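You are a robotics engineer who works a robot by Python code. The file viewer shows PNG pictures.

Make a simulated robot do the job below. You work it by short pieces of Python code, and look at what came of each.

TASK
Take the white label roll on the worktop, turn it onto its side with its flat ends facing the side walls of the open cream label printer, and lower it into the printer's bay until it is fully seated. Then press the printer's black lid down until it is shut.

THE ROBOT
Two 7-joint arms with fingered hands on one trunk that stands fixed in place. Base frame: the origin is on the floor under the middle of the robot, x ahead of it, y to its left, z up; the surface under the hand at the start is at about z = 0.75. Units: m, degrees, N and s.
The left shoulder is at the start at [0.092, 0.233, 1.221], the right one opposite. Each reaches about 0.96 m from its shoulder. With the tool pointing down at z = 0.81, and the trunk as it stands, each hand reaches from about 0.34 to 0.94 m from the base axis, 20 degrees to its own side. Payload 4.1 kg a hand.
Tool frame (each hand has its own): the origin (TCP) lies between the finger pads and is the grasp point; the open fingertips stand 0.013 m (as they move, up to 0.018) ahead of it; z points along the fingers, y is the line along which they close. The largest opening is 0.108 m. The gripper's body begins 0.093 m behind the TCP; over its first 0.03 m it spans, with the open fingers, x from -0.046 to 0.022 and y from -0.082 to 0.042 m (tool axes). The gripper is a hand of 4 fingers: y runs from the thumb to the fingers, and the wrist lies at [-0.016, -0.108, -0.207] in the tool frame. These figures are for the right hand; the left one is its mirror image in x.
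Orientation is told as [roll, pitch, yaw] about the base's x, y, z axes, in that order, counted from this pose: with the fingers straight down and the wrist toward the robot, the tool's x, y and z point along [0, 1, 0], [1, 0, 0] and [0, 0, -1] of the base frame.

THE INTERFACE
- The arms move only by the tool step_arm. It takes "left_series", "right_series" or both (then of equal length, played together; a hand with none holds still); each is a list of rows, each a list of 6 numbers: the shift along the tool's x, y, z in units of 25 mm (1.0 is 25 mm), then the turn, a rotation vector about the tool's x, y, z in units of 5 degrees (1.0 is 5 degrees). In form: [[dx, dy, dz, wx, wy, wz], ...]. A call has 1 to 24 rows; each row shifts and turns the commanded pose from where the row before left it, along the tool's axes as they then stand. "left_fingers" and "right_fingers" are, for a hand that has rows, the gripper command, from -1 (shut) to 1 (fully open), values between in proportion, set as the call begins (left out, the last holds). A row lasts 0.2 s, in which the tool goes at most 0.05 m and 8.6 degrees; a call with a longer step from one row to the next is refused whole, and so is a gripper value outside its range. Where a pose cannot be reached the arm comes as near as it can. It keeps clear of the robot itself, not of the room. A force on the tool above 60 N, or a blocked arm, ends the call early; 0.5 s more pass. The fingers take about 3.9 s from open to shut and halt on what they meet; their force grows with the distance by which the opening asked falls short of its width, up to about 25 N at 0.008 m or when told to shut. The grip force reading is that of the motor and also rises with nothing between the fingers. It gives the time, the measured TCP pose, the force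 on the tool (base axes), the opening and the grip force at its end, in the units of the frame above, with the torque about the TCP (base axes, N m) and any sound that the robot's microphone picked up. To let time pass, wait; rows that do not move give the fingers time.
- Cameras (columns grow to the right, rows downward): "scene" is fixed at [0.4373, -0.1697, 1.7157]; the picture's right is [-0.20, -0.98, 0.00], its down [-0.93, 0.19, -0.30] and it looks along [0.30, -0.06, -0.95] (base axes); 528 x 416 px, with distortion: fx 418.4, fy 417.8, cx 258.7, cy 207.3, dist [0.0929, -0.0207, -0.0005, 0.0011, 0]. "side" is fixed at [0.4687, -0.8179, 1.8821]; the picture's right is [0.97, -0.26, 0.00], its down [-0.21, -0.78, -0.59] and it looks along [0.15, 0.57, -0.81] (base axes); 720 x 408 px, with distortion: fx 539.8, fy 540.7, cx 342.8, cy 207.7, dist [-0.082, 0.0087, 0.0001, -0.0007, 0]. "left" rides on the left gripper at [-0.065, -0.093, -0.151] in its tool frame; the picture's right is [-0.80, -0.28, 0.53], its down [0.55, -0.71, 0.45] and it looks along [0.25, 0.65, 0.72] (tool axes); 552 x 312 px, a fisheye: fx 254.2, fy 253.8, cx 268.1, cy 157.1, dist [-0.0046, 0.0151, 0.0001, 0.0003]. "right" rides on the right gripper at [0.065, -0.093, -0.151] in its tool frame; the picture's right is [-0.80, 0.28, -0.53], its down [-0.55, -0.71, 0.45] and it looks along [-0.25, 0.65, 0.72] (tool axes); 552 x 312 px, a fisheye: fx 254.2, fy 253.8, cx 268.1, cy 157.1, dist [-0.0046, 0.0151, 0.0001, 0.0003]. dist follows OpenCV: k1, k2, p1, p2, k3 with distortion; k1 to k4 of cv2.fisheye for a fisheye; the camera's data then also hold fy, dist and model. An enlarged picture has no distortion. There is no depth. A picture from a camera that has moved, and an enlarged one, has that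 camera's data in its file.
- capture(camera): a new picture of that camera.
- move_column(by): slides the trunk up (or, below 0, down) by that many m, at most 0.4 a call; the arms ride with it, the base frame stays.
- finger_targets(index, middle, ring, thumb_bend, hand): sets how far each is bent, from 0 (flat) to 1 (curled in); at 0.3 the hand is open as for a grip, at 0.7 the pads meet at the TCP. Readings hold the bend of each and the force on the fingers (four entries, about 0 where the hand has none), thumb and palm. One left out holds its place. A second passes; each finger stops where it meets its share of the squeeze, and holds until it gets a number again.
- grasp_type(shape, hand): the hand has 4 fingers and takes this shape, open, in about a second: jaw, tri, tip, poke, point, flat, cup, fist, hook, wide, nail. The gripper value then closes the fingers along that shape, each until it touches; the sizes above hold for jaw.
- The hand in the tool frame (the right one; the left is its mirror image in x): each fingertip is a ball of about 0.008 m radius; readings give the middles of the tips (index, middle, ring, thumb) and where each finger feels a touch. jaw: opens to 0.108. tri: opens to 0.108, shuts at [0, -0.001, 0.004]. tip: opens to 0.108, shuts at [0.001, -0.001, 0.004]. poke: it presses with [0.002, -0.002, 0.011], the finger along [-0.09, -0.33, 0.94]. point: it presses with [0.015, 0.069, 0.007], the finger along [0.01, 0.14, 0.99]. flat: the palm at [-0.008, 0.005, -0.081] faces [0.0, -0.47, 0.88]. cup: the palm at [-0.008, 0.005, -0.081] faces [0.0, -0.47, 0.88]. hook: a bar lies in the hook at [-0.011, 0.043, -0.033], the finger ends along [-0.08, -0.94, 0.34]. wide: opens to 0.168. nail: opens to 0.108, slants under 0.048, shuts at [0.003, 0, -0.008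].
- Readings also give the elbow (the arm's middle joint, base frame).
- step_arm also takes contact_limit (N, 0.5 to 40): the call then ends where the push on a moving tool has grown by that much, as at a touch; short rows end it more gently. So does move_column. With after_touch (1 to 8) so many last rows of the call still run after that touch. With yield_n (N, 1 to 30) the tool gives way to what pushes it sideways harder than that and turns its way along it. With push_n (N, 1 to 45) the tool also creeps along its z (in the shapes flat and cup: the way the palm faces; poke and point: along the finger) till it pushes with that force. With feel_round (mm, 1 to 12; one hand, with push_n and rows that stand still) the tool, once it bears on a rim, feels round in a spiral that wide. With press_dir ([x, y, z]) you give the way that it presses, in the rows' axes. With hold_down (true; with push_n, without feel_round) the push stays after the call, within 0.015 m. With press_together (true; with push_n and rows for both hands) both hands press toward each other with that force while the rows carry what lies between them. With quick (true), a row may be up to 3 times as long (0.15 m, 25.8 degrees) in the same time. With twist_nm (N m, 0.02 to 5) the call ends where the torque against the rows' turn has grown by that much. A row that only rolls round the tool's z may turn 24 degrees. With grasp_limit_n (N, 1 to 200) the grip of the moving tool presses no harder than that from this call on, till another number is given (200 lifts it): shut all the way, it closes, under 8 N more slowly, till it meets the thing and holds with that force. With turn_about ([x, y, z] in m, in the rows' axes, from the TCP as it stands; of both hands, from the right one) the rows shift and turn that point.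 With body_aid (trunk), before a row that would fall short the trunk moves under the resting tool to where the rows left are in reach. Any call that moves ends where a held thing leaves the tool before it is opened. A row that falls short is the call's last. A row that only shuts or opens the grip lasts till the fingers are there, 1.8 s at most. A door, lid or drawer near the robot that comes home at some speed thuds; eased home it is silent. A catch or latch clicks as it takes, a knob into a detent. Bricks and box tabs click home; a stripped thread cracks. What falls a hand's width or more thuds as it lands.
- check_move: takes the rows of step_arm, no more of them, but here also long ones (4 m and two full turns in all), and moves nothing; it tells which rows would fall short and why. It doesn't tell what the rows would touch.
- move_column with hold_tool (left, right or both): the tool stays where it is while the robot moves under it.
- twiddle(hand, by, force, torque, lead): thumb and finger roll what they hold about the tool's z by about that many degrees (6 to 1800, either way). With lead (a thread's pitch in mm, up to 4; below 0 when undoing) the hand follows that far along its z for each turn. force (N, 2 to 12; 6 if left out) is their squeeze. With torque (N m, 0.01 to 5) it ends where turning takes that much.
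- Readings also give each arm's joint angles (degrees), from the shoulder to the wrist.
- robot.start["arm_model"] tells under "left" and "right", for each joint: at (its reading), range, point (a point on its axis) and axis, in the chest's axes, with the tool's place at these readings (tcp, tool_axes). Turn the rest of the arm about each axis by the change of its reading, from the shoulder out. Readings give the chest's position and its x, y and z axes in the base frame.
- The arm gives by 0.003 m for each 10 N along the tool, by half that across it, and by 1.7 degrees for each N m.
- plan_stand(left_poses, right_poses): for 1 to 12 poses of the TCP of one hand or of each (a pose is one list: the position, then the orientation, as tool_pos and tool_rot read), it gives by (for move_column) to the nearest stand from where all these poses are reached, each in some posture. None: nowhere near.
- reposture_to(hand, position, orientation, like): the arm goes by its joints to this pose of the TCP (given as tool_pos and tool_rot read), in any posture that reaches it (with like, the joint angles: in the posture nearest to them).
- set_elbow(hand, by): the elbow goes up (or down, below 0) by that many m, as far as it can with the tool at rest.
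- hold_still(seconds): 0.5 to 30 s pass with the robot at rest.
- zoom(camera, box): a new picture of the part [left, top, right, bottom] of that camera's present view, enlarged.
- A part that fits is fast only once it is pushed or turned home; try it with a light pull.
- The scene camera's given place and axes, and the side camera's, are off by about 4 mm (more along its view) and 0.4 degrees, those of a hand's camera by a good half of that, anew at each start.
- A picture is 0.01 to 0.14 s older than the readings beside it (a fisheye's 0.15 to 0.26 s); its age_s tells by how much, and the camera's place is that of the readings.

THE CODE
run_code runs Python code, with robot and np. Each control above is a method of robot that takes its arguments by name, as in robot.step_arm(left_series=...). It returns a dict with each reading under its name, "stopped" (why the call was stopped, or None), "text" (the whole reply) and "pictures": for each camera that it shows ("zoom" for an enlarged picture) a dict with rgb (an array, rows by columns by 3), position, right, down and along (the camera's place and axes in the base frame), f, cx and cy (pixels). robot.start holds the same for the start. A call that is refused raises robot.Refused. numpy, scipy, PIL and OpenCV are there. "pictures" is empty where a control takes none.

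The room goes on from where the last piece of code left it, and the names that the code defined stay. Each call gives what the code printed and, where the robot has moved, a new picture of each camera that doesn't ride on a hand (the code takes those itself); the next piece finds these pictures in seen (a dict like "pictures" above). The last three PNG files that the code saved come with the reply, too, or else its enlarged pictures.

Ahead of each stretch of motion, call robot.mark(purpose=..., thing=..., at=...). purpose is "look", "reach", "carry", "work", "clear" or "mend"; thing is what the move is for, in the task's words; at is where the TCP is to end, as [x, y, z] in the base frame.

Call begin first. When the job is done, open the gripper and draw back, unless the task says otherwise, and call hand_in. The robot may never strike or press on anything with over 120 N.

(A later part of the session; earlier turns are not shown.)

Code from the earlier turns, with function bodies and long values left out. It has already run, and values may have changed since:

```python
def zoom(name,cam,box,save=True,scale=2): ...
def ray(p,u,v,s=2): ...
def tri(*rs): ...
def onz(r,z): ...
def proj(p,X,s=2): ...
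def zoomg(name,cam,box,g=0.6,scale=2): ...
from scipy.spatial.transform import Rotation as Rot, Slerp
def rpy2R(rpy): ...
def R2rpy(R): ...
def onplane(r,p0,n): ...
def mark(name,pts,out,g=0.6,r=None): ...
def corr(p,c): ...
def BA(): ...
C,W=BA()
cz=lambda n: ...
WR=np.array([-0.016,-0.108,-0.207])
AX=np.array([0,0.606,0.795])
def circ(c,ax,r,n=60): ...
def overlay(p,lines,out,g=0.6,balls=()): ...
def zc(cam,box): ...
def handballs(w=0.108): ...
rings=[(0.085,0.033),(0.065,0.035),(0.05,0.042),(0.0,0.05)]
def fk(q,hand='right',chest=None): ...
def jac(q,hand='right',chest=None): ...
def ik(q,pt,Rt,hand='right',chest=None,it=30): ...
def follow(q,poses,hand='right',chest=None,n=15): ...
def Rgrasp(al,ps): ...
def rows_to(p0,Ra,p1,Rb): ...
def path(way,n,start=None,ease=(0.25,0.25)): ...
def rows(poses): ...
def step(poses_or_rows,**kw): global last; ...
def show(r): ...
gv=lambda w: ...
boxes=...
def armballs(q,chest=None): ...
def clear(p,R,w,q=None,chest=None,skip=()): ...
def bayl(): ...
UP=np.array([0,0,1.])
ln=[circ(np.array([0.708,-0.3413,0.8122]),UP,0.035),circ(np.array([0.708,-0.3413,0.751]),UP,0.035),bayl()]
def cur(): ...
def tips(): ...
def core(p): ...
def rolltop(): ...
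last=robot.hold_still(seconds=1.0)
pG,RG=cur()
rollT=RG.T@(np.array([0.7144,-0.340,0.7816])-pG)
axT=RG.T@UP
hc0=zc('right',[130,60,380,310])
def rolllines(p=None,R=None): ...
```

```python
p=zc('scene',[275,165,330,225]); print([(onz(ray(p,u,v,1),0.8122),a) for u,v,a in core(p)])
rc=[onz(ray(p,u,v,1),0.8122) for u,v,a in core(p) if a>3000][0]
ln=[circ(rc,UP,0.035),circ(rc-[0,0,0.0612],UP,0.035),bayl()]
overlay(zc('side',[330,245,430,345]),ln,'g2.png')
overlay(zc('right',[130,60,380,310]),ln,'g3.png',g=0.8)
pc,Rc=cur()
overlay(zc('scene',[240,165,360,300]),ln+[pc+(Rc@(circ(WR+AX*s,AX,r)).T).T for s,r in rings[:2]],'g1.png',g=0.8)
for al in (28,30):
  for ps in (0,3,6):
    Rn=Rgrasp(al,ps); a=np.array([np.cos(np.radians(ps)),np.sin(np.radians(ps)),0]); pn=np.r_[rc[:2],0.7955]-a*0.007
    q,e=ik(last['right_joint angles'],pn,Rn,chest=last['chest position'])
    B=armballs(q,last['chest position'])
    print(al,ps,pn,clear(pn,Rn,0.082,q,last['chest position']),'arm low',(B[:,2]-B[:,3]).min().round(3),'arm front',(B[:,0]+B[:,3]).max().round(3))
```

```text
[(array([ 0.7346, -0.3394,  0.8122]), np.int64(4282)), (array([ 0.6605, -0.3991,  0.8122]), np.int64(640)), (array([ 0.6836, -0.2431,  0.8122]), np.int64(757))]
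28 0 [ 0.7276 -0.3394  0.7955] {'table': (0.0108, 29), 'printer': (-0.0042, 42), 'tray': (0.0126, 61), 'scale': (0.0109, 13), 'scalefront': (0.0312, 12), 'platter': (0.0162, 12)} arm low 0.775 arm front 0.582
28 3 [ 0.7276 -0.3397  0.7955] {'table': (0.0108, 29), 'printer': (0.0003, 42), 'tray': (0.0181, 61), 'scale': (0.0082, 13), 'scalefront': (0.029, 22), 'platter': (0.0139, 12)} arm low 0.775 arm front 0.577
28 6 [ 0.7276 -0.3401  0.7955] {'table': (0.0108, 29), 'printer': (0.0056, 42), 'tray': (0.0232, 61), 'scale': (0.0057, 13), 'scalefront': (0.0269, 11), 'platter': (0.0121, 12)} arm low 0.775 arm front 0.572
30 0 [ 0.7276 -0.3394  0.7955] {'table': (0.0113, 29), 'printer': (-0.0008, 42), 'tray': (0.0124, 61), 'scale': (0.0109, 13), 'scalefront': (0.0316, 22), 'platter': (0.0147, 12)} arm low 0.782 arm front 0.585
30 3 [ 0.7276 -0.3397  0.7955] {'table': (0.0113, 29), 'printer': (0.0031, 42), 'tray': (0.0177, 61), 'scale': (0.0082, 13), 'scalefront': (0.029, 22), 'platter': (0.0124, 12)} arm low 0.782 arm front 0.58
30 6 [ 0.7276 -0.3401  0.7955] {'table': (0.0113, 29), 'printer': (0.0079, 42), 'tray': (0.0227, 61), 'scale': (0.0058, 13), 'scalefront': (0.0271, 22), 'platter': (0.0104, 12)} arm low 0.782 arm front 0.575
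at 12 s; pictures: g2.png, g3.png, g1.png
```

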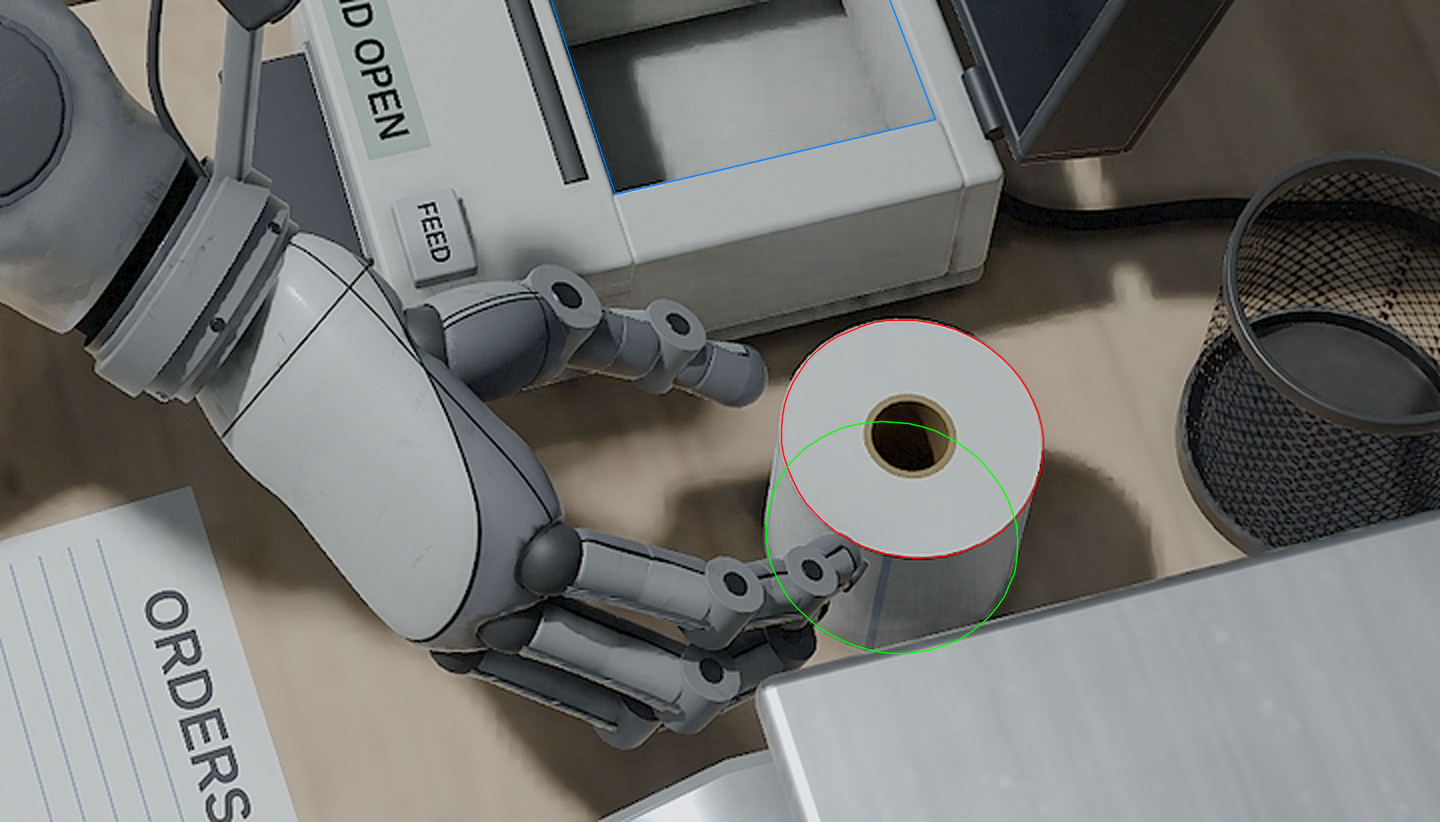

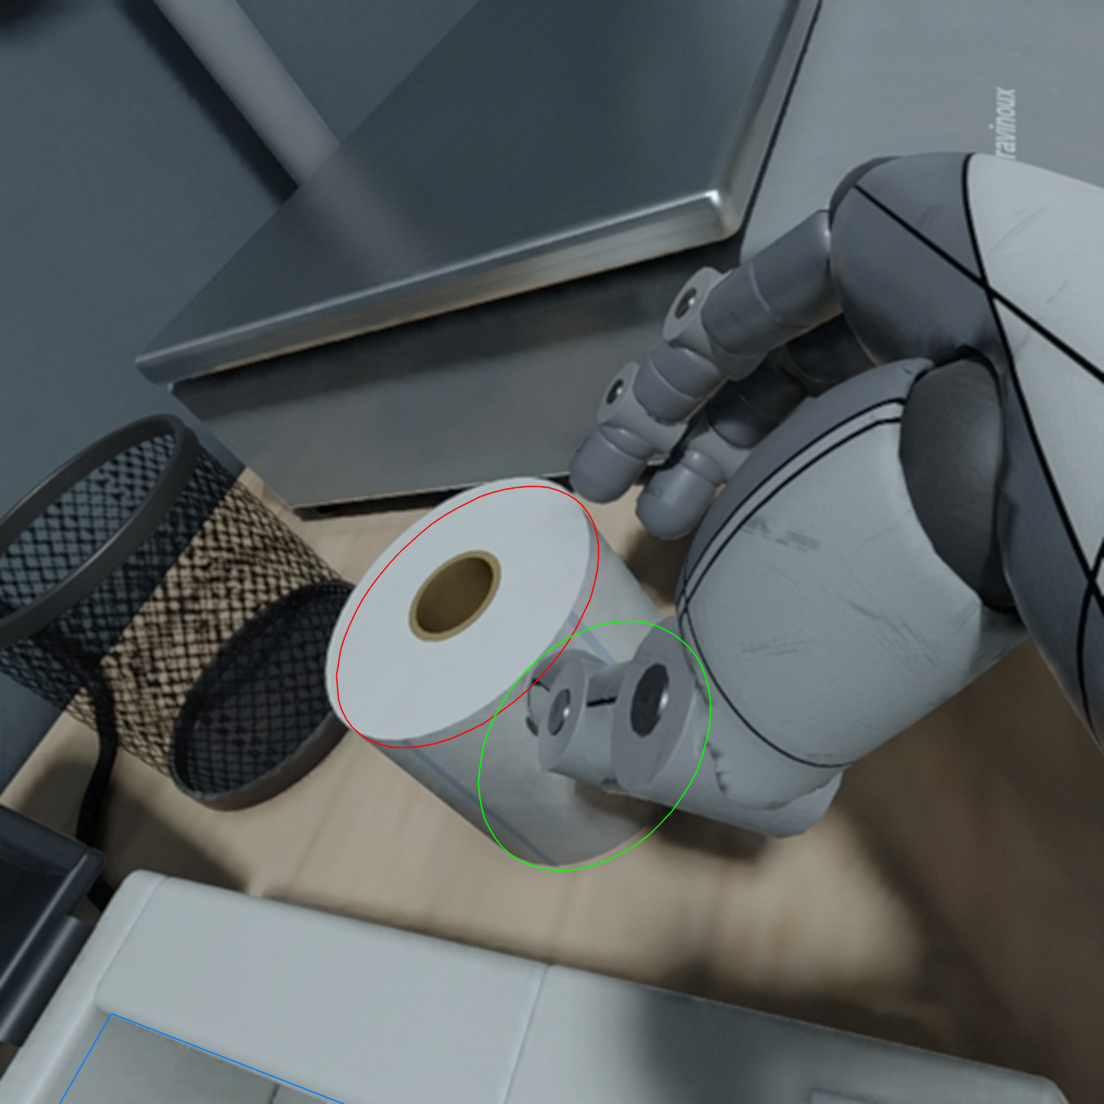

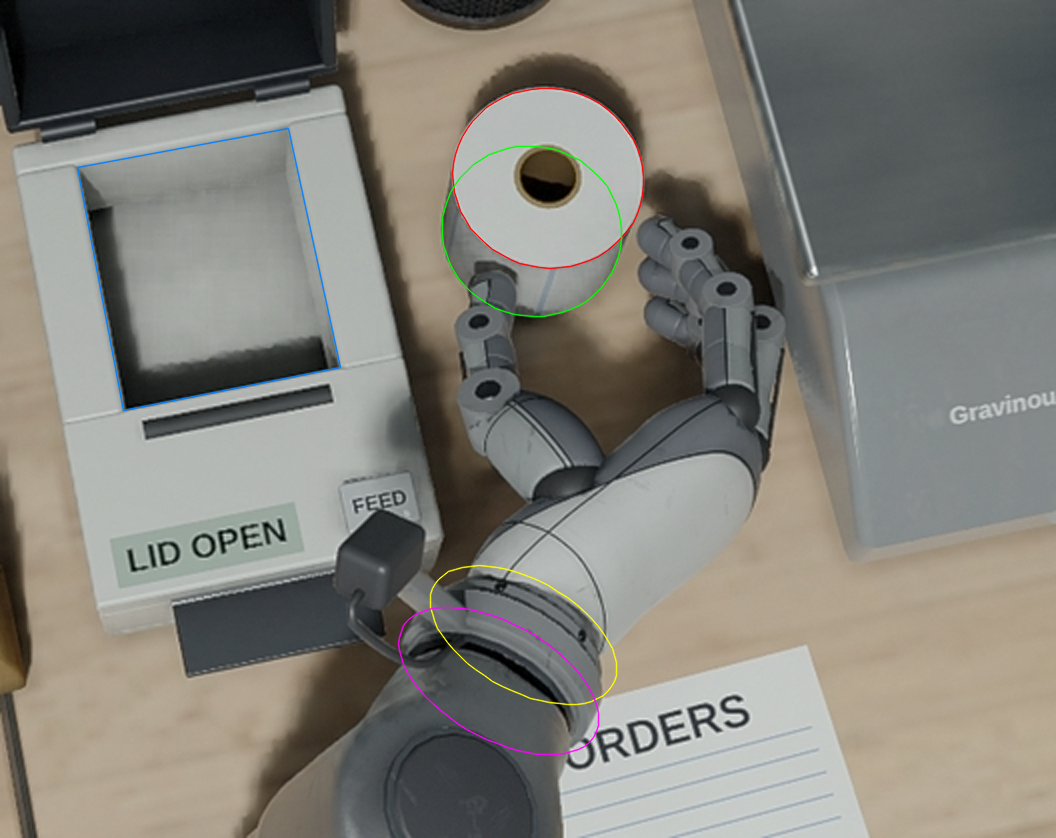

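```python
AL=31; PS=5; Rn=Rgrasp(AL,PS); a=np.array([np.cos(np.radians(PS)),np.sin(np.radians(PS)),0]); pn=np.r_[rc[:2],0.7965]-a*0.0065
F=np.vstack([circ(WR+AX*s,AX,r) for s,r in [(0.05,0.036),(0.065,0.036),(0.075,0.034),(0.085,0.033),(0.1,0.03)]]); F=pn+F@Rn.T
boxes['feed']=((0.615,-0.267,0.81),(0.642,-0.238,0.823))
for k in ('printer','feed','tray'):
    lo,hi=map(np.array,boxes[k]); print(k,np.linalg.norm(np.maximum(0,np.maximum(lo-F,F-hi)),axis=1).min())
cl=clear(pn,Rn,0.082); print(cl)
if min(v[0] for v in cl.values())>0.005:
    robot.mark(purpose='mend',thing='white label roll',at=[float(x) for x in pn])
    r=step(path([(pn,Rn)],14,ease=(0.55,0.3)),right_fingers=gv(0.084),grasp_limit_n=18)
    print(cur()[0],tips())
    bl=[(t,0.008) for t in tips()]
    overlay(zc('scene',[255,160,365,260]),ln,'g1.png',balls=bl,g=0.8)
    overlay(zc('side',[340,245,440,345]),ln,'g2.png',balls=bl)
    overlay(zc('right',[130,60,380,310]),ln,'g3.png',balls=bl,g=0.8)
```

```text
printer 0.013671596010530486
feed 0.015041318863932254
tray 0.031877176359644814
{'table': (0.0125, 29), 'printer': (0.0082, 42), 'tray': (0.0316, 41), 'scale': (0.0067, 13), 'scalefront': (0.028, 22), 'platter': (0.0095, 12), 'feed': (0.0092, 42)}
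time: 15.7
right_tool_pos: [0.7282, -0.3405, 0.7962]
right_tool_rot: [59.0, 0.1, -85.2]
right_ft_force: [-0.1, -0.3, 0.1]
right_torque: [-0.01, -0.04, 0.02]
right_width: 0.0841
right_gripper_force: 0.1
right_shape: jaw
right_bend: [0.39, 0.39, 0.39, 0.39]
right_finger forces: [0.0, 0.0, 0.0, 0.1, 0.0, 0.1]
right_fingertips: [[0.0092, 0.0484, 0.0036], [-0.0098, 0.0488, 0.0039], [-0.027, 0.0496, -0.0001], [-0.0063, -0.0501, 0.0028]]
right_joint angles: [16.0, 17.0, -21.2, 82.9, -40.1, -62.6, 145.2]
right_elbow: [0.2103, -0.3337, 0.8541]
right joints allow a turn about the tool's z of: [200.0, -240.0]
trunk travel left (down, up): [-0.708, 0.232]
chest position: [0.005, 0.0002, 1.2001]
[ 0.7299 -0.3398  0.796 ] [[ 0.7417 -0.3874  0.802 ]
 [ 0.7323 -0.3886  0.7855]
 [ 0.7202 -0.3904  0.7728]
 [ 0.7249 -0.29    0.7891]]
at 16 s; pictures: scene, side, g1.png, g2.png, g3.png
```

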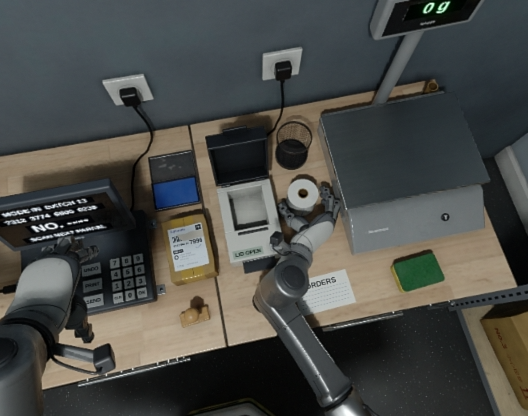

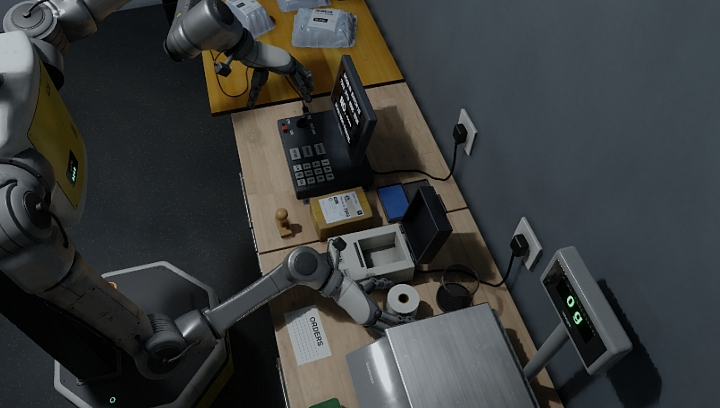

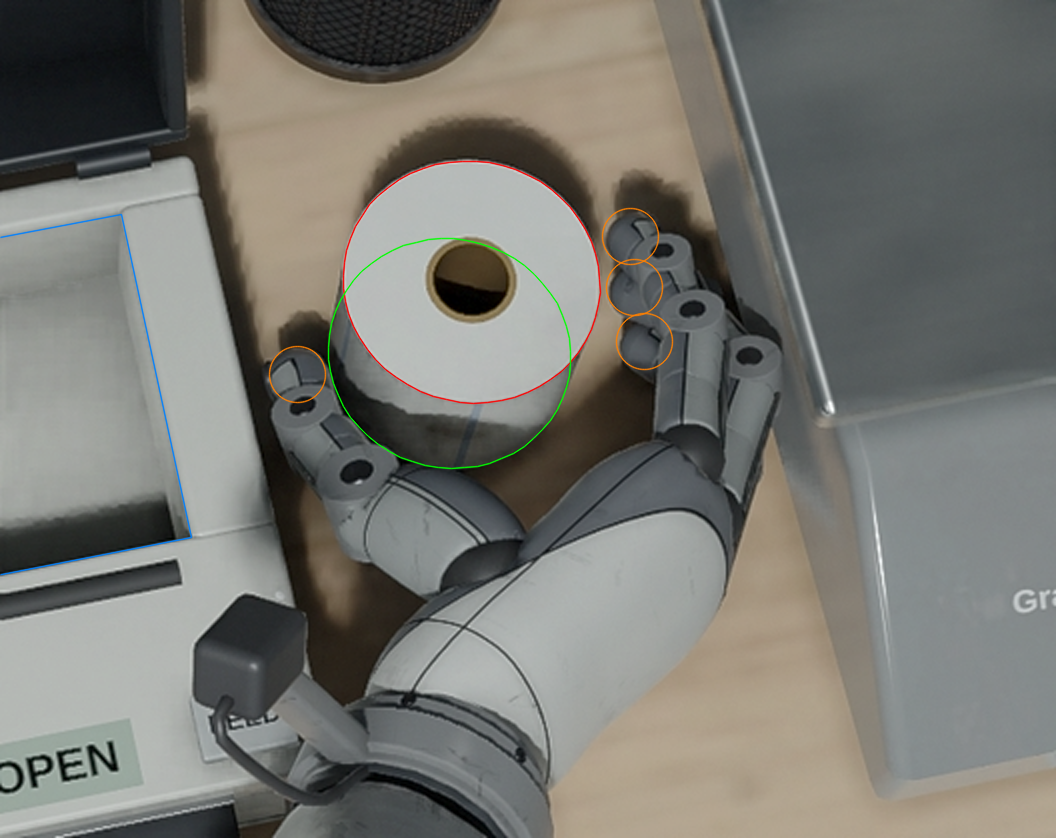

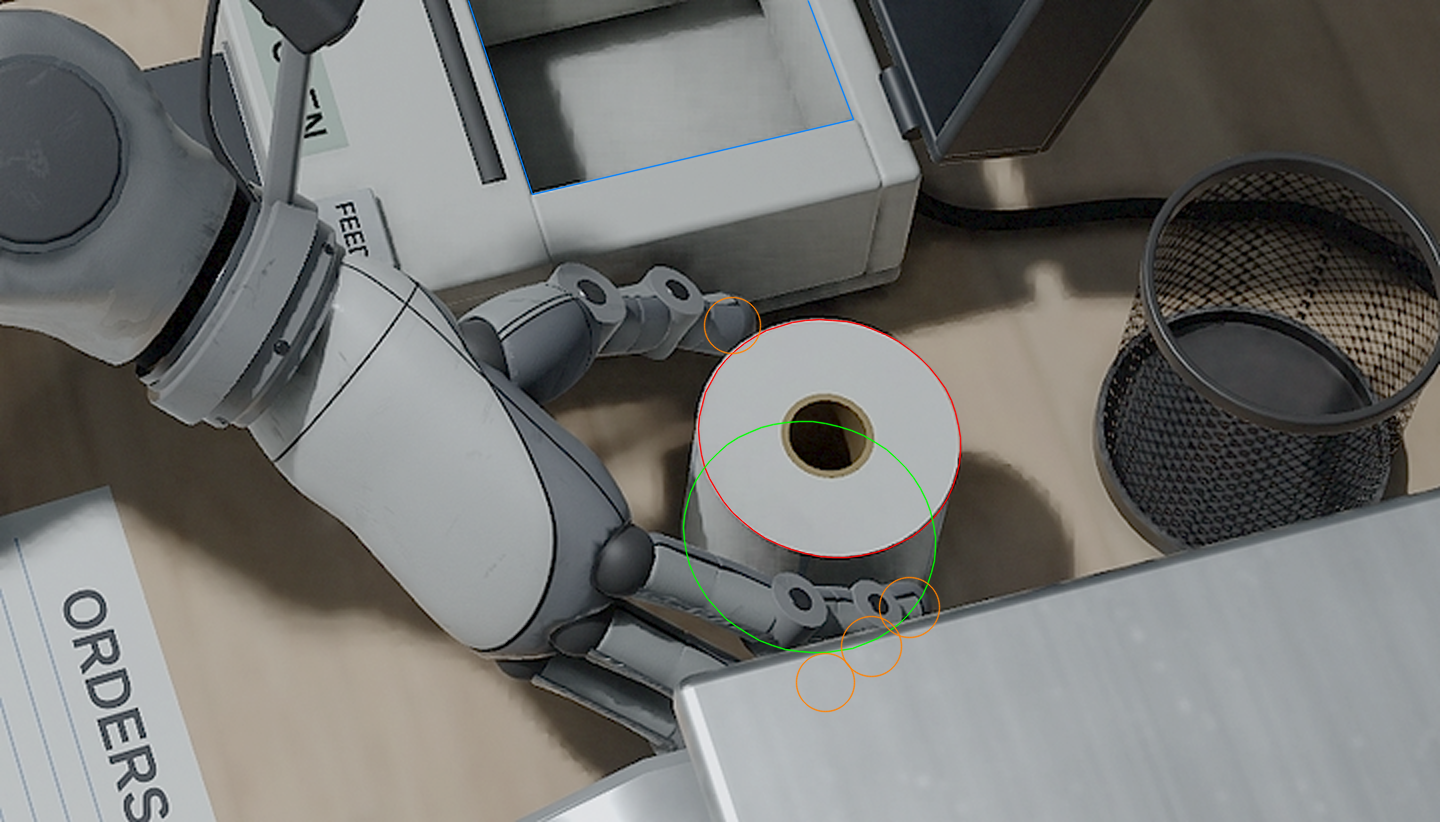

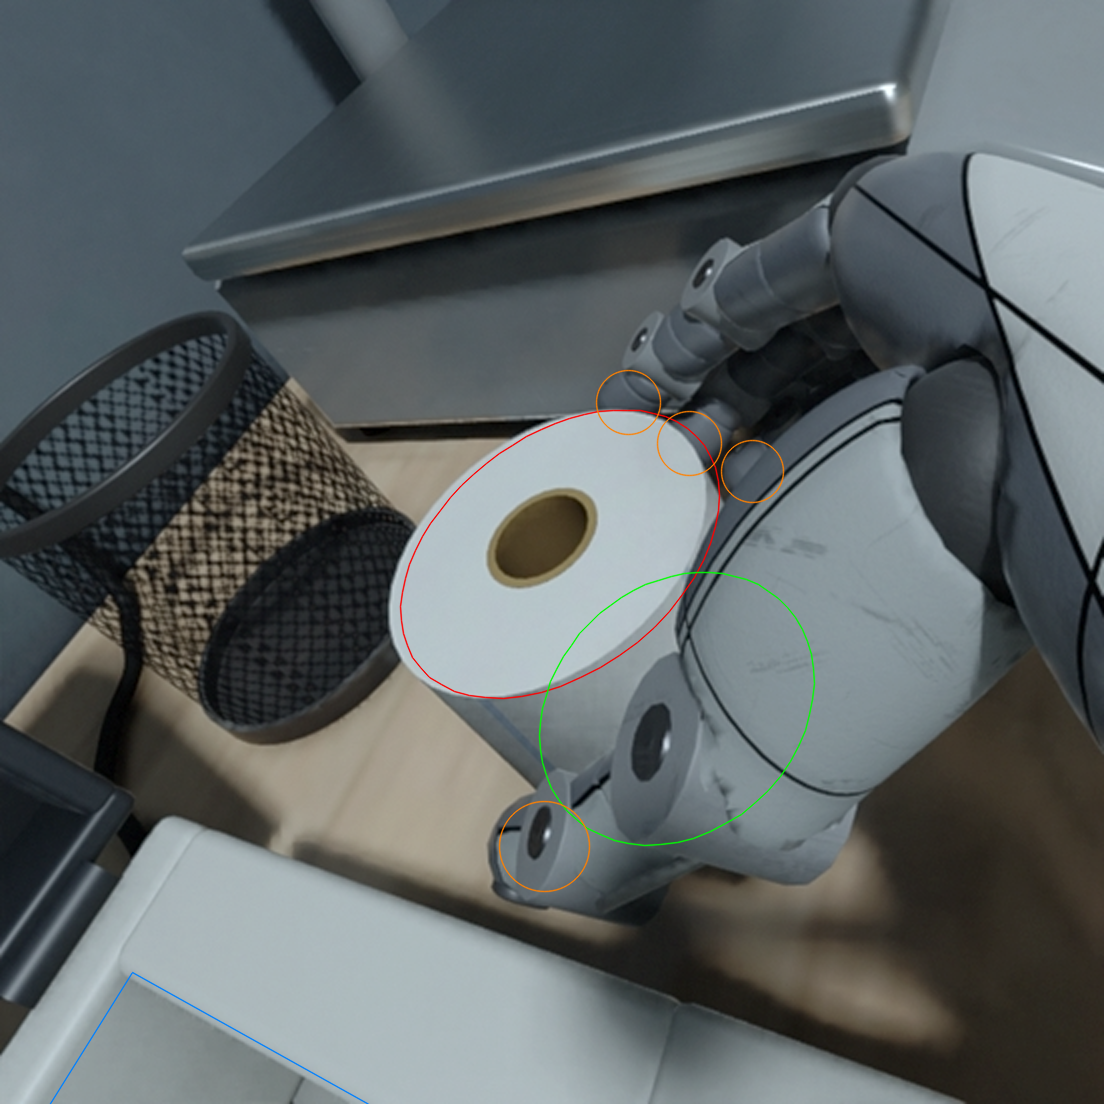

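```python
last=robot.finger_targets(index=0.57,middle=0.57,ring=0.44,thumb_bend=0.57,hand='right'); show(last)
def rolltop():
    p=zc('scene',[275,165,330,225]); return [onz(ray(p,u,v,1),0.8122) for u,v,a in core(p) if a>3000]
print(rolltop(),cur()[0],tips())
bl=[(t,0.008) for t in tips()]
overlay(zc('scene',[255,160,365,260]),ln,'g1.png',balls=bl,g=0.8)
overlay(zc('side',[340,245,440,345]),ln,'g2.png',balls=bl)
```

```text
time: 16.7
right_tool_pos: [0.7278, -0.3402, 0.7963]
right_tool_rot: [59.0, 0.3, -85.2]
right_ft_force: [-0.7, 0.3, 0.7]
right_mean force: [-0.38, 0.09, 0.02]
right_torque: [0.07, 0.06, 0.02]
right_width: 0.066
right_gripper_force: 12.0
right_shape: fingers
right_bend: [0.43, 0.44, 0.44, 0.41]
right_finger forces: [6.5, 5.0, 0.0, 0.1, 12.2, 0.0]
right_fingertips: [[0.0112, 0.0426, 0.0049], [-0.0094, 0.0425, 0.0047], [-0.0275, 0.0433, -0.0006], [-0.0037, -0.0377, 0.0038]]
right_touch: [[0.011, 0.0374, 0.0065], [-0.0082, 0.0363, 0.0072], -, [-0.0037, -0.0327, 0.005]]
right_joint angles: [16.0, 17.0, -21.1, 83.0, -39.9, -62.7, 145.0]
right_elbow: [0.2101, -0.3335, 0.8545]
trunk travel left (down, up): [-0.708, 0.232]
chest position: [0.0048, 0.0003, 1.2001]
[array([ 0.7363, -0.3407,  0.8122]), array([ 0.6622, -0.4013,  0.8122])] [ 0.7285 -0.3395  0.7966] [[ 0.742  -0.3811  0.8036]
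 [ 0.7313 -0.3819  0.786 ]
 [ 0.7176 -0.3838  0.7732]
 [ 0.7267 -0.3018  0.7916]]
at 17 s; pictures: scene, side, g1.png, g2.png
```

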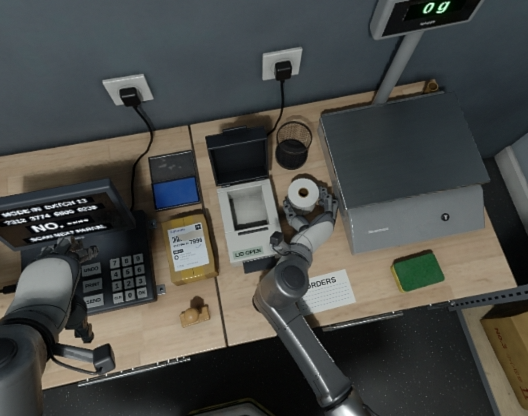

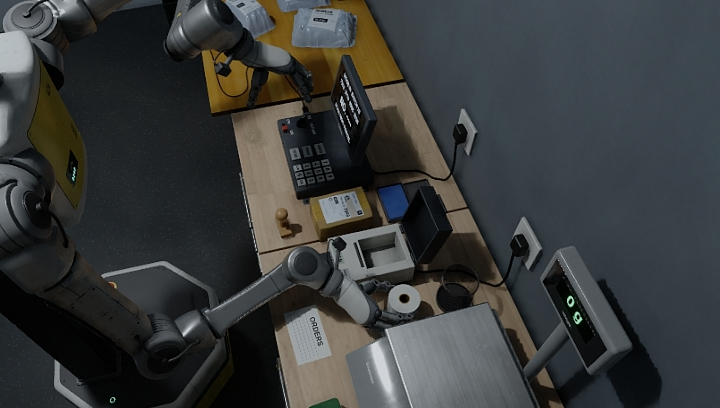

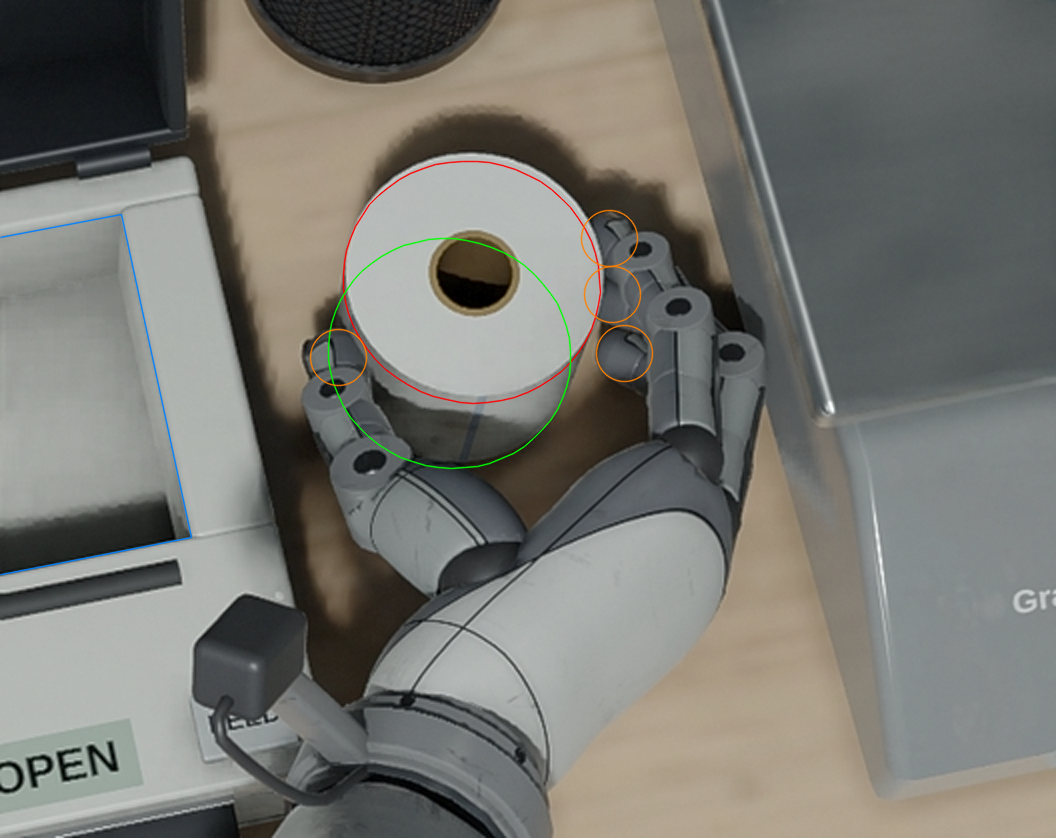

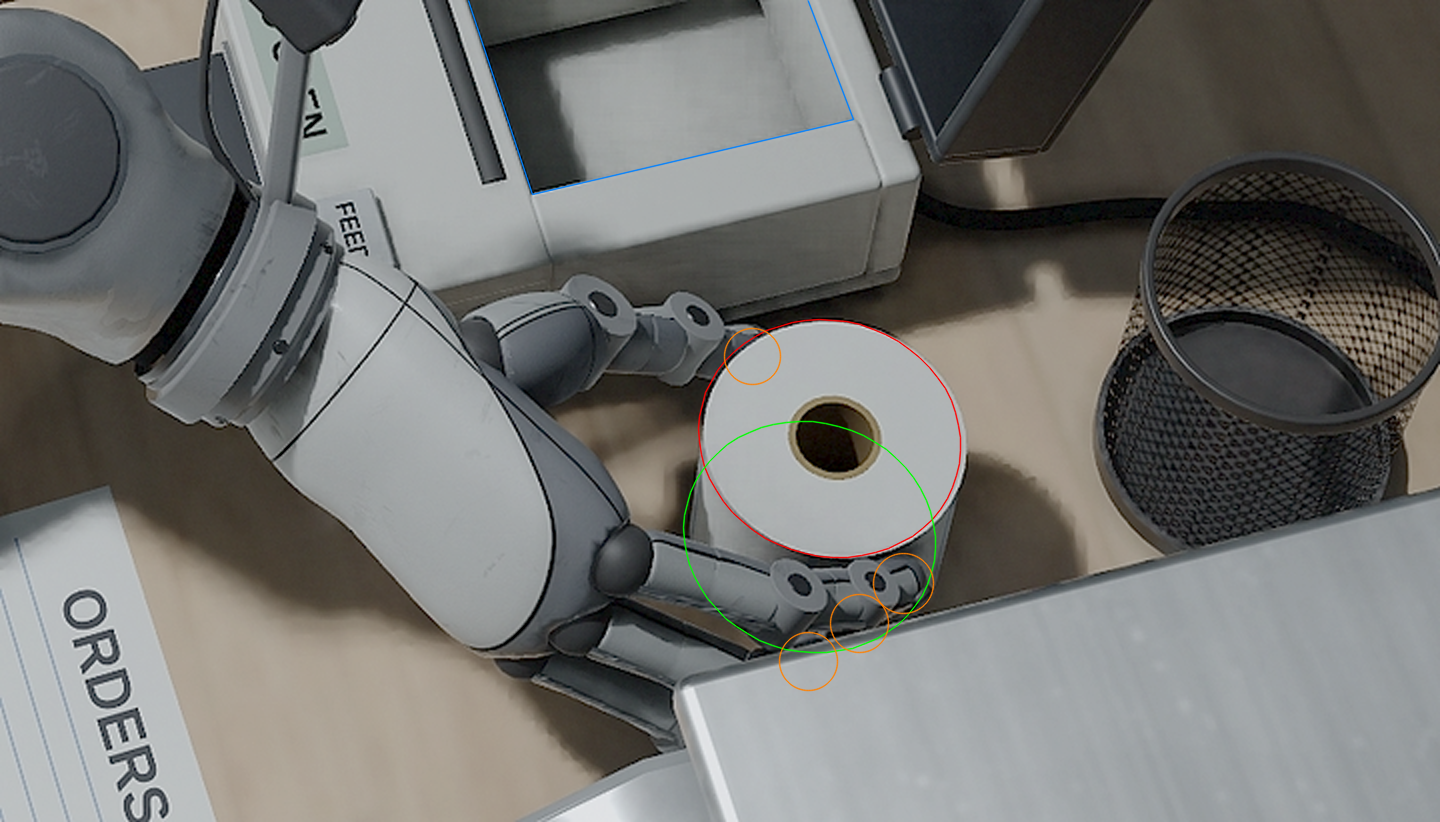

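```python
robot.mark(purpose='carry',thing='white label roll',at=[0.723,-0.195,0.825])
pG,RG=cur(); rollT=RG.T@(np.array([0.7363,-0.3407,0.7816])-pG); axT=RG.T@UP; print(rollT,axT)
overlay(zc('right',[130,60,380,310]),rolllines(),'g1.png',g=0.8)
r=step(rows(path([(pG+[-0.003,0.001,0.03],RG)],5))+[[0]*6]*2)
overlay(zc('side',[330,235,440,345]),rolllines(),'g2.png')
overlay(zc('right',[130,60,380,310]),rolllines(),'g3.png',g=0.8)
```

```text
[-0.009   0.0019  0.0143] [ 0.8586 -0.0027 -0.5126]
time: 18.2
right_tool_pos: [0.7247, -0.3377, 0.8238]
right_tool_rot: [59.1, 0.2, -85.3]
right_ft_force: [0.5, 1.6, -4.6]
right_mean force: [-0.09, 1.45, -4.39]
right_torque: [0.16, -0.07, -0.04]
right_width: 0.066
right_gripper_force: 13.4
right_shape: fingers
right_bend: [0.43, 0.44, 0.44, 0.41]
right_finger forces: [6.4, 8.4, 0.0, 0.0, 12.1, 0.0]
right_fingertips: [[0.0116, 0.042, 0.0057], [-0.0094, 0.0425, 0.0047], [-0.0275, 0.0433, -0.0006], [-0.0037, -0.0377, 0.0038]]
right_touch: [[0.0106, 0.0372, 0.0067], [-0.0085, 0.0364, 0.0068], -, [-0.0032, -0.0319, 0.0051]]
right_joint angles: [16.4, 17.9, -21.1, 88.0, -37.5, -66.6, 141.7]
right_elbow: [0.213, -0.342, 0.857]
right joints allow a turn about the tool's z of: [200.0, -240.0]
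trunk travel left (down, up): [-0.708, 0.232]
chest position: [0.0054, -0.0004, 1.2011]
at 18 s; pictures: scene, side, g1.png, g2.png, g3.png
```

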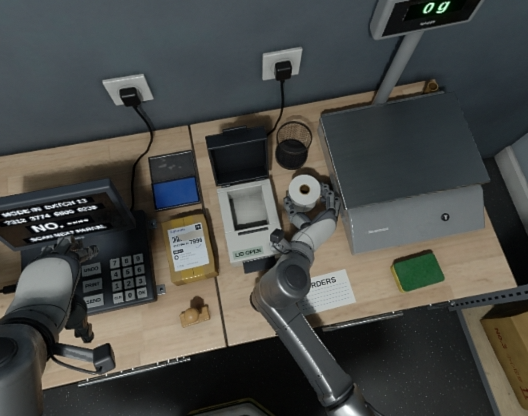

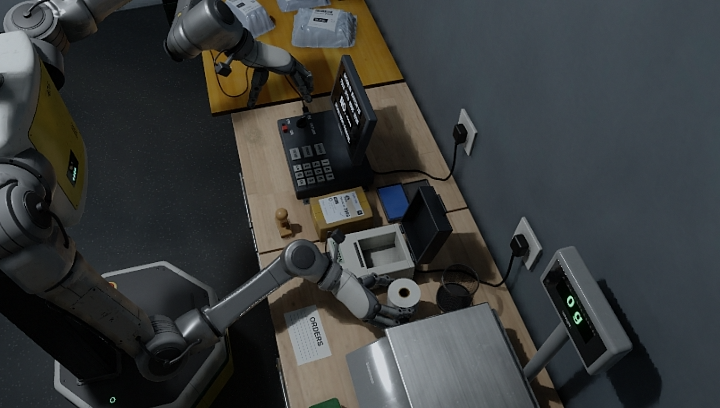

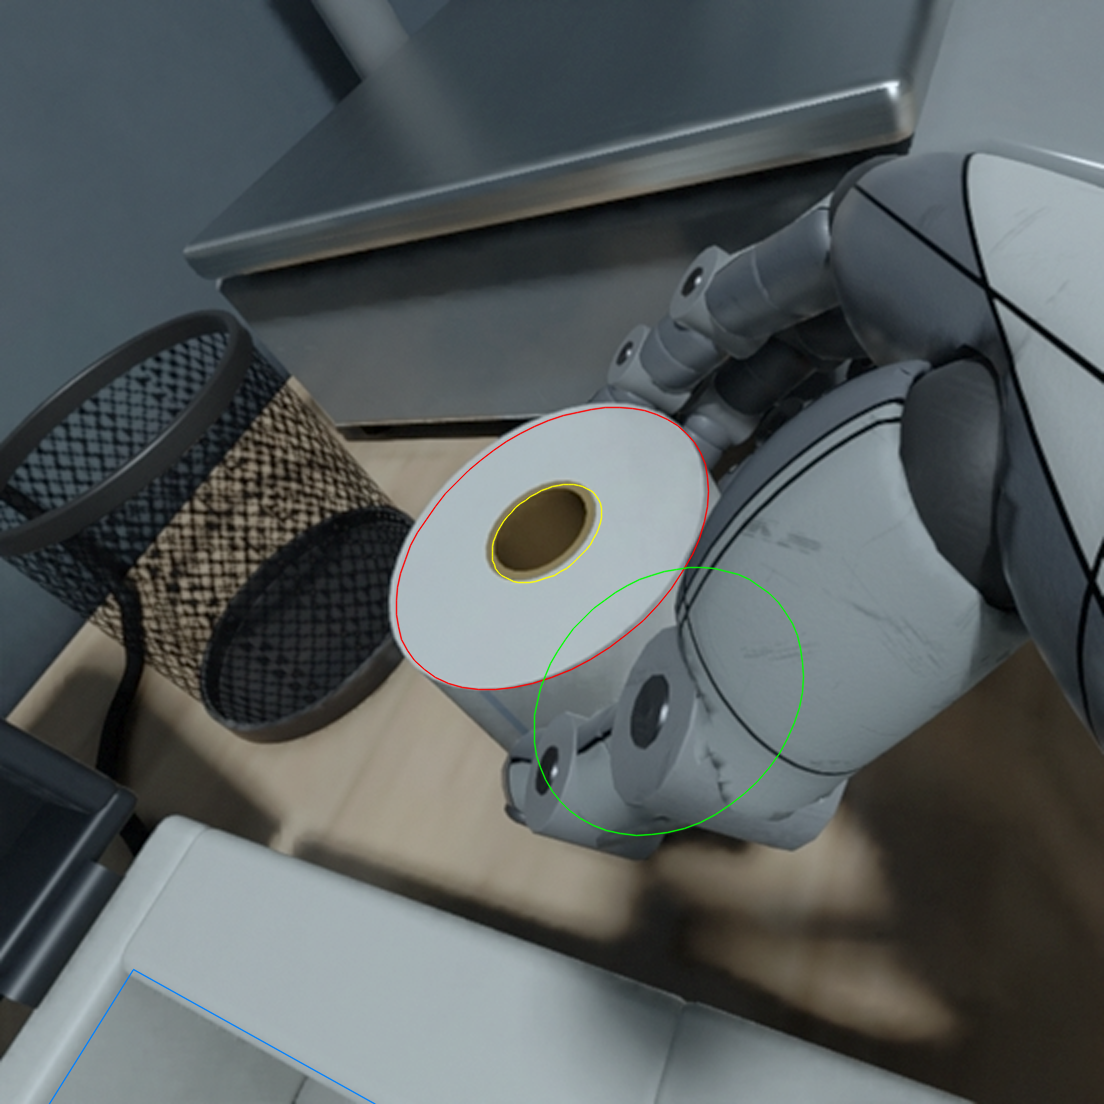

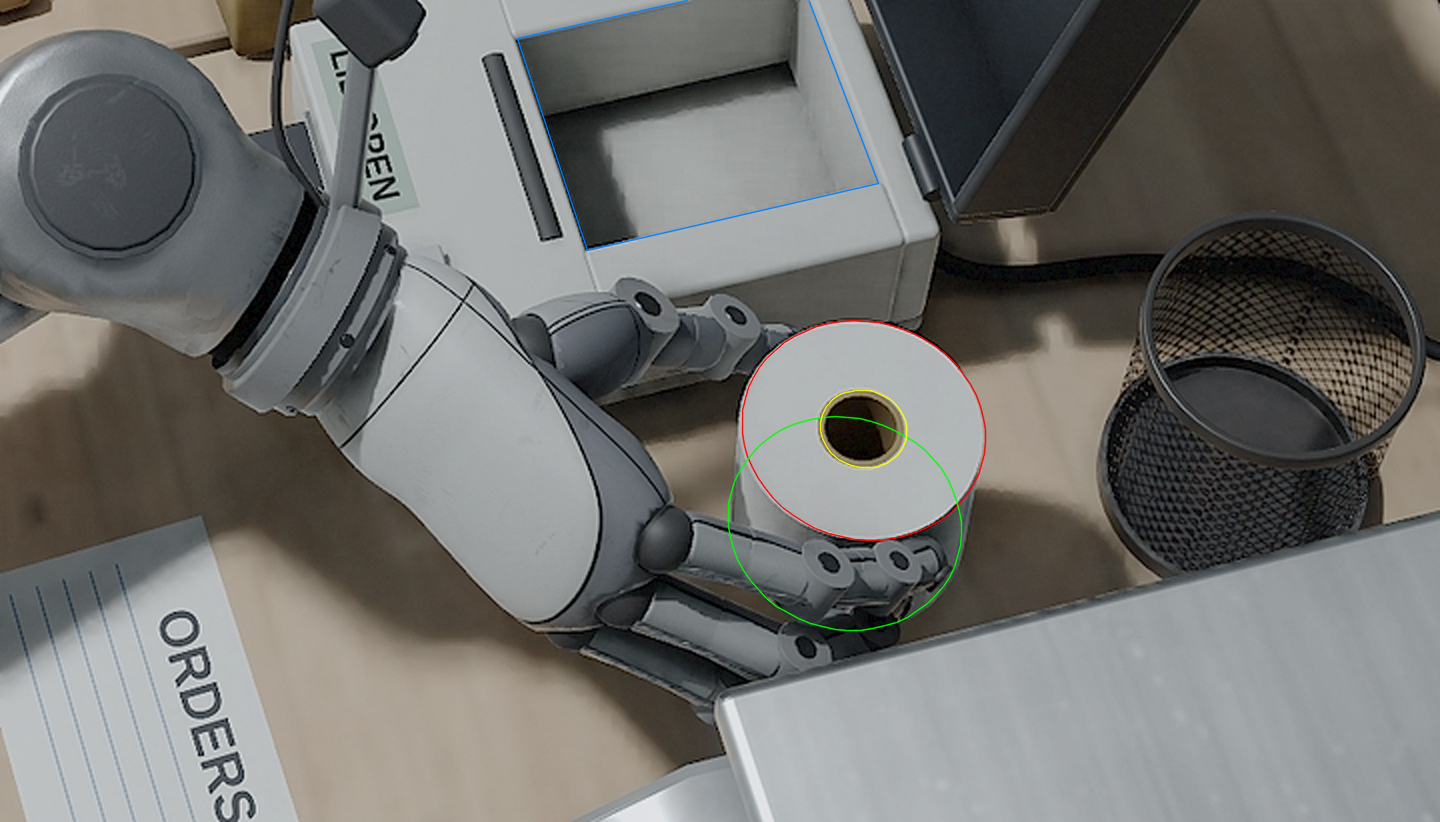

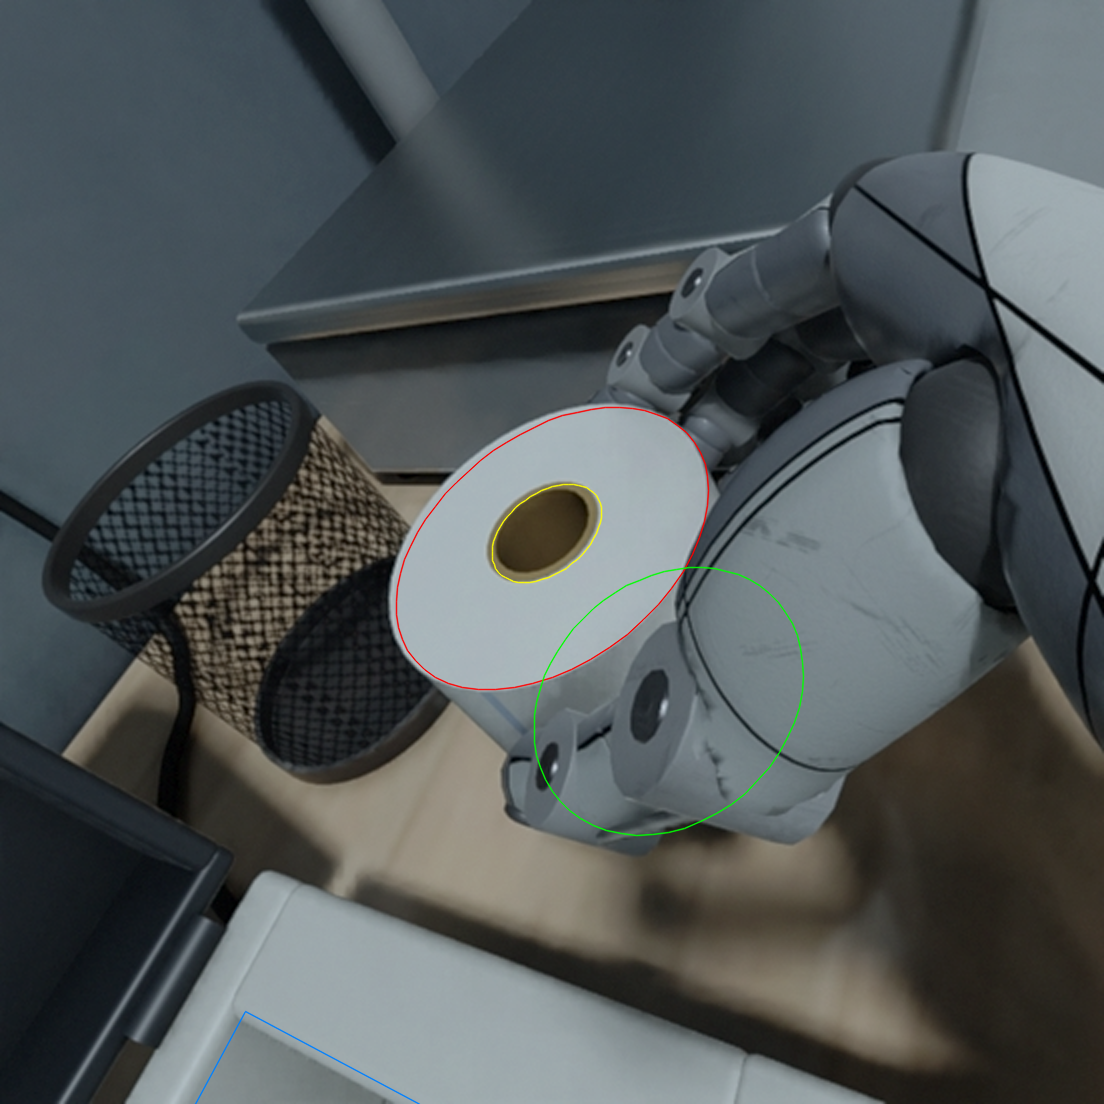

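```python
def Rplace(phi,beta):
    u=axT/np.linalg.norm(axT); y=np.array([0,1.,0]); y=y-u*(u@y); y/=np.linalg.norm(y); w=np.cross(u,y)
    Rb=np.c_[[0,1,0],[1,0,0],[0,0,-1.]]@np.c_[u,y,w].T
    return Rot.from_euler('x',beta,degrees=True).as_matrix()@Rot.from_euler('y',-phi,degrees=True).as_matrix()@Rb
HINGE=np.array([0.7843,-0.21,0.8195]); LA=106.4
def lidaxes(ang):
    t=np.radians(ang); return np.array([-np.cos(t),0,np.sin(t)]),np.array([np.sin(t),0,np.cos(t)])
e1,e2=lidaxes(LA)
for k in ('lid_rim_l','lid_rim_r','lid_top_l','lid_top_r','tab_l','tab_r'): print(k,((W[k]-HINGE)@e1).round(4),((W[k]-HINGE)@e2).round(4))
def liddist(B,ang=LA):
    e1,e2=lidaxes(ang); L=np.c_[(B[:,:3]-HINGE)@e1,B[:,1]-HINGE[1],(B[:,:3]-HINGE)@e2]; ds=[]
    for lo,hi in (((0.0,-0.062,-0.002),(0.131,0.062,0.037)),((0.13,-0.026,0.02),(0.149,0.026,0.031))):
        ds.append(np.linalg.norm(np.maximum(0,np.maximum(np.array(lo)-L,L-np.array(hi))),axis=1)-B[:,3])
    return np.minimum(*ds)
Rp=Rplace(12,6); print(R2rpy(Rp),Rp@axT,(np.array(last['right_fingertips'])-rollT)@Rp.T)
hover=np.array([0.729,-0.2115,0.868])-Rp@rollT
pc,Rc=cur(); sl=Slerp([0,1],Rot.from_matrix([Rc,Rp])); Ri=lambda s: sl(s).as_matrix()
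way=[(pc+[-0.003,0.010,0.001],Ri(0.0)),(np.array([0.712,-0.318,0.865]),Ri(0.08)),(np.array([0.705,-0.285,0.897]),Ri(0.4)),(np.array([0.712,-0.225,0.898]),Ri(0.8)),(hover,Rp)]
PP=path(way,22); q=np.array(last['right_joint angles'])
for p,R in PP:
    q,e=ik(q,p,R); H=handballs(0.068); B=np.c_[p+H[:,:3]@R.T,H[:,3]]; rl=np.vstack(rolllines(p,R)[:2]); lo,hi=map(np.array,boxes['printer'])
    print(p,q.round(),'lid',liddist(B).min().round(3),'roll',np.linalg.norm(np.maximum(0,np.maximum(lo-rl,rl-hi)),axis=1).min().round(3),{k:v[0] for k,v in clear(p,R,0.068,q,skip=('lid',)).items()})
rw=np.array(rows(PP)); print(np.linalg.norm(rw[:,:3],axis=1).max()*25,np.linalg.norm(rw[:,3:],axis=1).max()*5)
_,_,P,A=fk(q); print('wrist',P[5],P[5]-0.1*A[5])
print(robot.check_move(right_series=rw.tolist())['text'])
```

```text
lid_rim_l 0.1293 0.0003
lid_rim_r 0.1294 -0.0001
lid_top_l 0.1297 0.036
lid_top_r 0.1318 0.0341
tab_l 0.1476 0.0276
tab_r 0.1473 0.028
[-24.6722 -11.9169  -1.4284] [-0.      0.9945  0.1045] [[ 0.04    0.0213  0.0075]
 [ 0.038   0.0027  0.0171]
 [ 0.0359 -0.0115  0.0293]
 [-0.04    0.0102 -0.001 ]]
[ 0.7259 -0.3385  0.8253] [ 17.  18. -21.  87. -37. -66. 142.] lid 0.057 roll 0.033 {'printer': 0.0167, 'tray': 0.0385, 'scale': 0.0106, 'scalefront': 0.0295, 'platter': -0.0021, 'feed': 0.0312}
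[ 0.7247 -0.3342  0.8255] [ 17.  18. -21.  87. -38. -66. 142.] lid 0.056 roll 0.028 {'printer': 0.0124, 'tray': 0.0394, 'scale': 0.015, 'scalefront': 0.033, 'platter': 0.0023, 'feed': 0.0299}
[ 0.7222 -0.3275  0.827 ] [ 17.  17. -22.  87. -38. -67. 142.] lid 0.057 roll 0.022 {'printer': 0.0059, 'scale': 0.0216, 'scalefront': 0.0382, 'platter': 0.0088, 'feed': 0.0303}
[ 0.7177 -0.3231  0.8393] [ 17.  18. -22.  90. -37. -69. 137.] lid 0.063 roll 0.019 {'printer': 0.008, 'scale': 0.0296, 'platter': 0.0131, 'feed': 0.0366}
[ 0.7127 -0.3192  0.8616] [ 17.  19. -23.  95. -34. -72. 131.] lid 0.074 roll 0.017 {'printer': 0.0258, 'platter': 0.0237}
[ 0.7104 -0.3136  0.8721] [ 18.  21. -24.  97. -32. -75. 125.] lid 0.081 roll 0.015 {'printer': 0.0335, 'platter': 0.0344}
[ 0.7083 -0.3075  0.8812] [ 19.  23. -26.  99. -30. -77. 119.] lid 0.088 roll 0.016 {}
[ 0.7067 -0.3017  0.8884] [ 20.  24. -27. 101. -27. -79. 113.] lid 0.087 roll 0.018 {}
[ 0.7057 -0.2957  0.8935] [ 22.  26. -29. 102. -25. -80. 107.] lid 0.082 roll 0.02 {}
[ 0.7051 -0.2892  0.8964] [ 23.  27. -31. 103. -23. -82. 102.] lid 0.076 roll 0.021 {}
[ 0.705  -0.2819  0.8971] [ 25.  29. -33. 104. -21. -83.  97.] lid 0.07 roll 0.02 {}
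[ 0.7054 -0.2735  0.8974] [ 27.  30. -35. 104. -18. -84.  92.] lid 0.063 roll 0.019 {}
[ 0.7061 -0.2644  0.8976] [ 28.  30. -37. 104. -16. -85.  87.] lid 0.057 roll 0.019 {}
[ 0.7072 -0.2549  0.8978] [ 31.  31. -39. 104. -14. -87.  82.] lid 0.053 roll 0.02 {}
[ 0.7085 -0.2451  0.8979] [ 33.  31. -41. 103. -12. -88.  78.] lid 0.05 roll 0.021 {}
[ 0.71   -0.2355  0.898 ] [ 35.  32. -43. 103. -10. -89.  73.] lid 0.047 roll 0.023 {}
[ 0.7117 -0.2264  0.898 ] [ 37.  32. -45. 102.  -7. -90.  68.] lid 0.044 roll 0.025 {}
[ 0.7142 -0.2178  0.8959] [ 39.  32. -47. 100.  -5. -91.  64.] lid 0.04 roll 0.025 {}
[ 0.7176 -0.2105  0.8905] [ 41.  31. -50.  99.  -3. -91.  60.] lid 0.034 roll 0.021 {}
[ 0.7209 -0.2049  0.8849] [ 43.  31. -51.  97.  -2. -90.  57.] lid 0.029 roll 0.018 {}
[ 0.7234 -0.2009  0.8805] [ 44.  31. -52.  96.  -1. -90.  55.] lid 0.025 roll 0.015 {}
[ 0.725  -0.1983  0.8778] [ 44.  30. -53.  95.  -1. -90.  54.] lid 0.023 roll 0.013 {}
[ 0.7256 -0.1973  0.8766] [ 45.  30. -54.  95.  -0. -90.  53.] lid 0.022 roll 0.012 {}
23.20201744738581 6.507249905748597
wrist [ 0.5813 -0.122   1.0449] [ 0.5338 -0.0864  0.9644]
every row is in reach
right fingertips at the last pose, as now bent (base frame): [[0.767, -0.19, 0.876], [0.765, -0.208, 0.884], [0.763, -0.222, 0.896], [0.688, -0.201, 0.867]]
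at 18 s; pictures: scene, side
```

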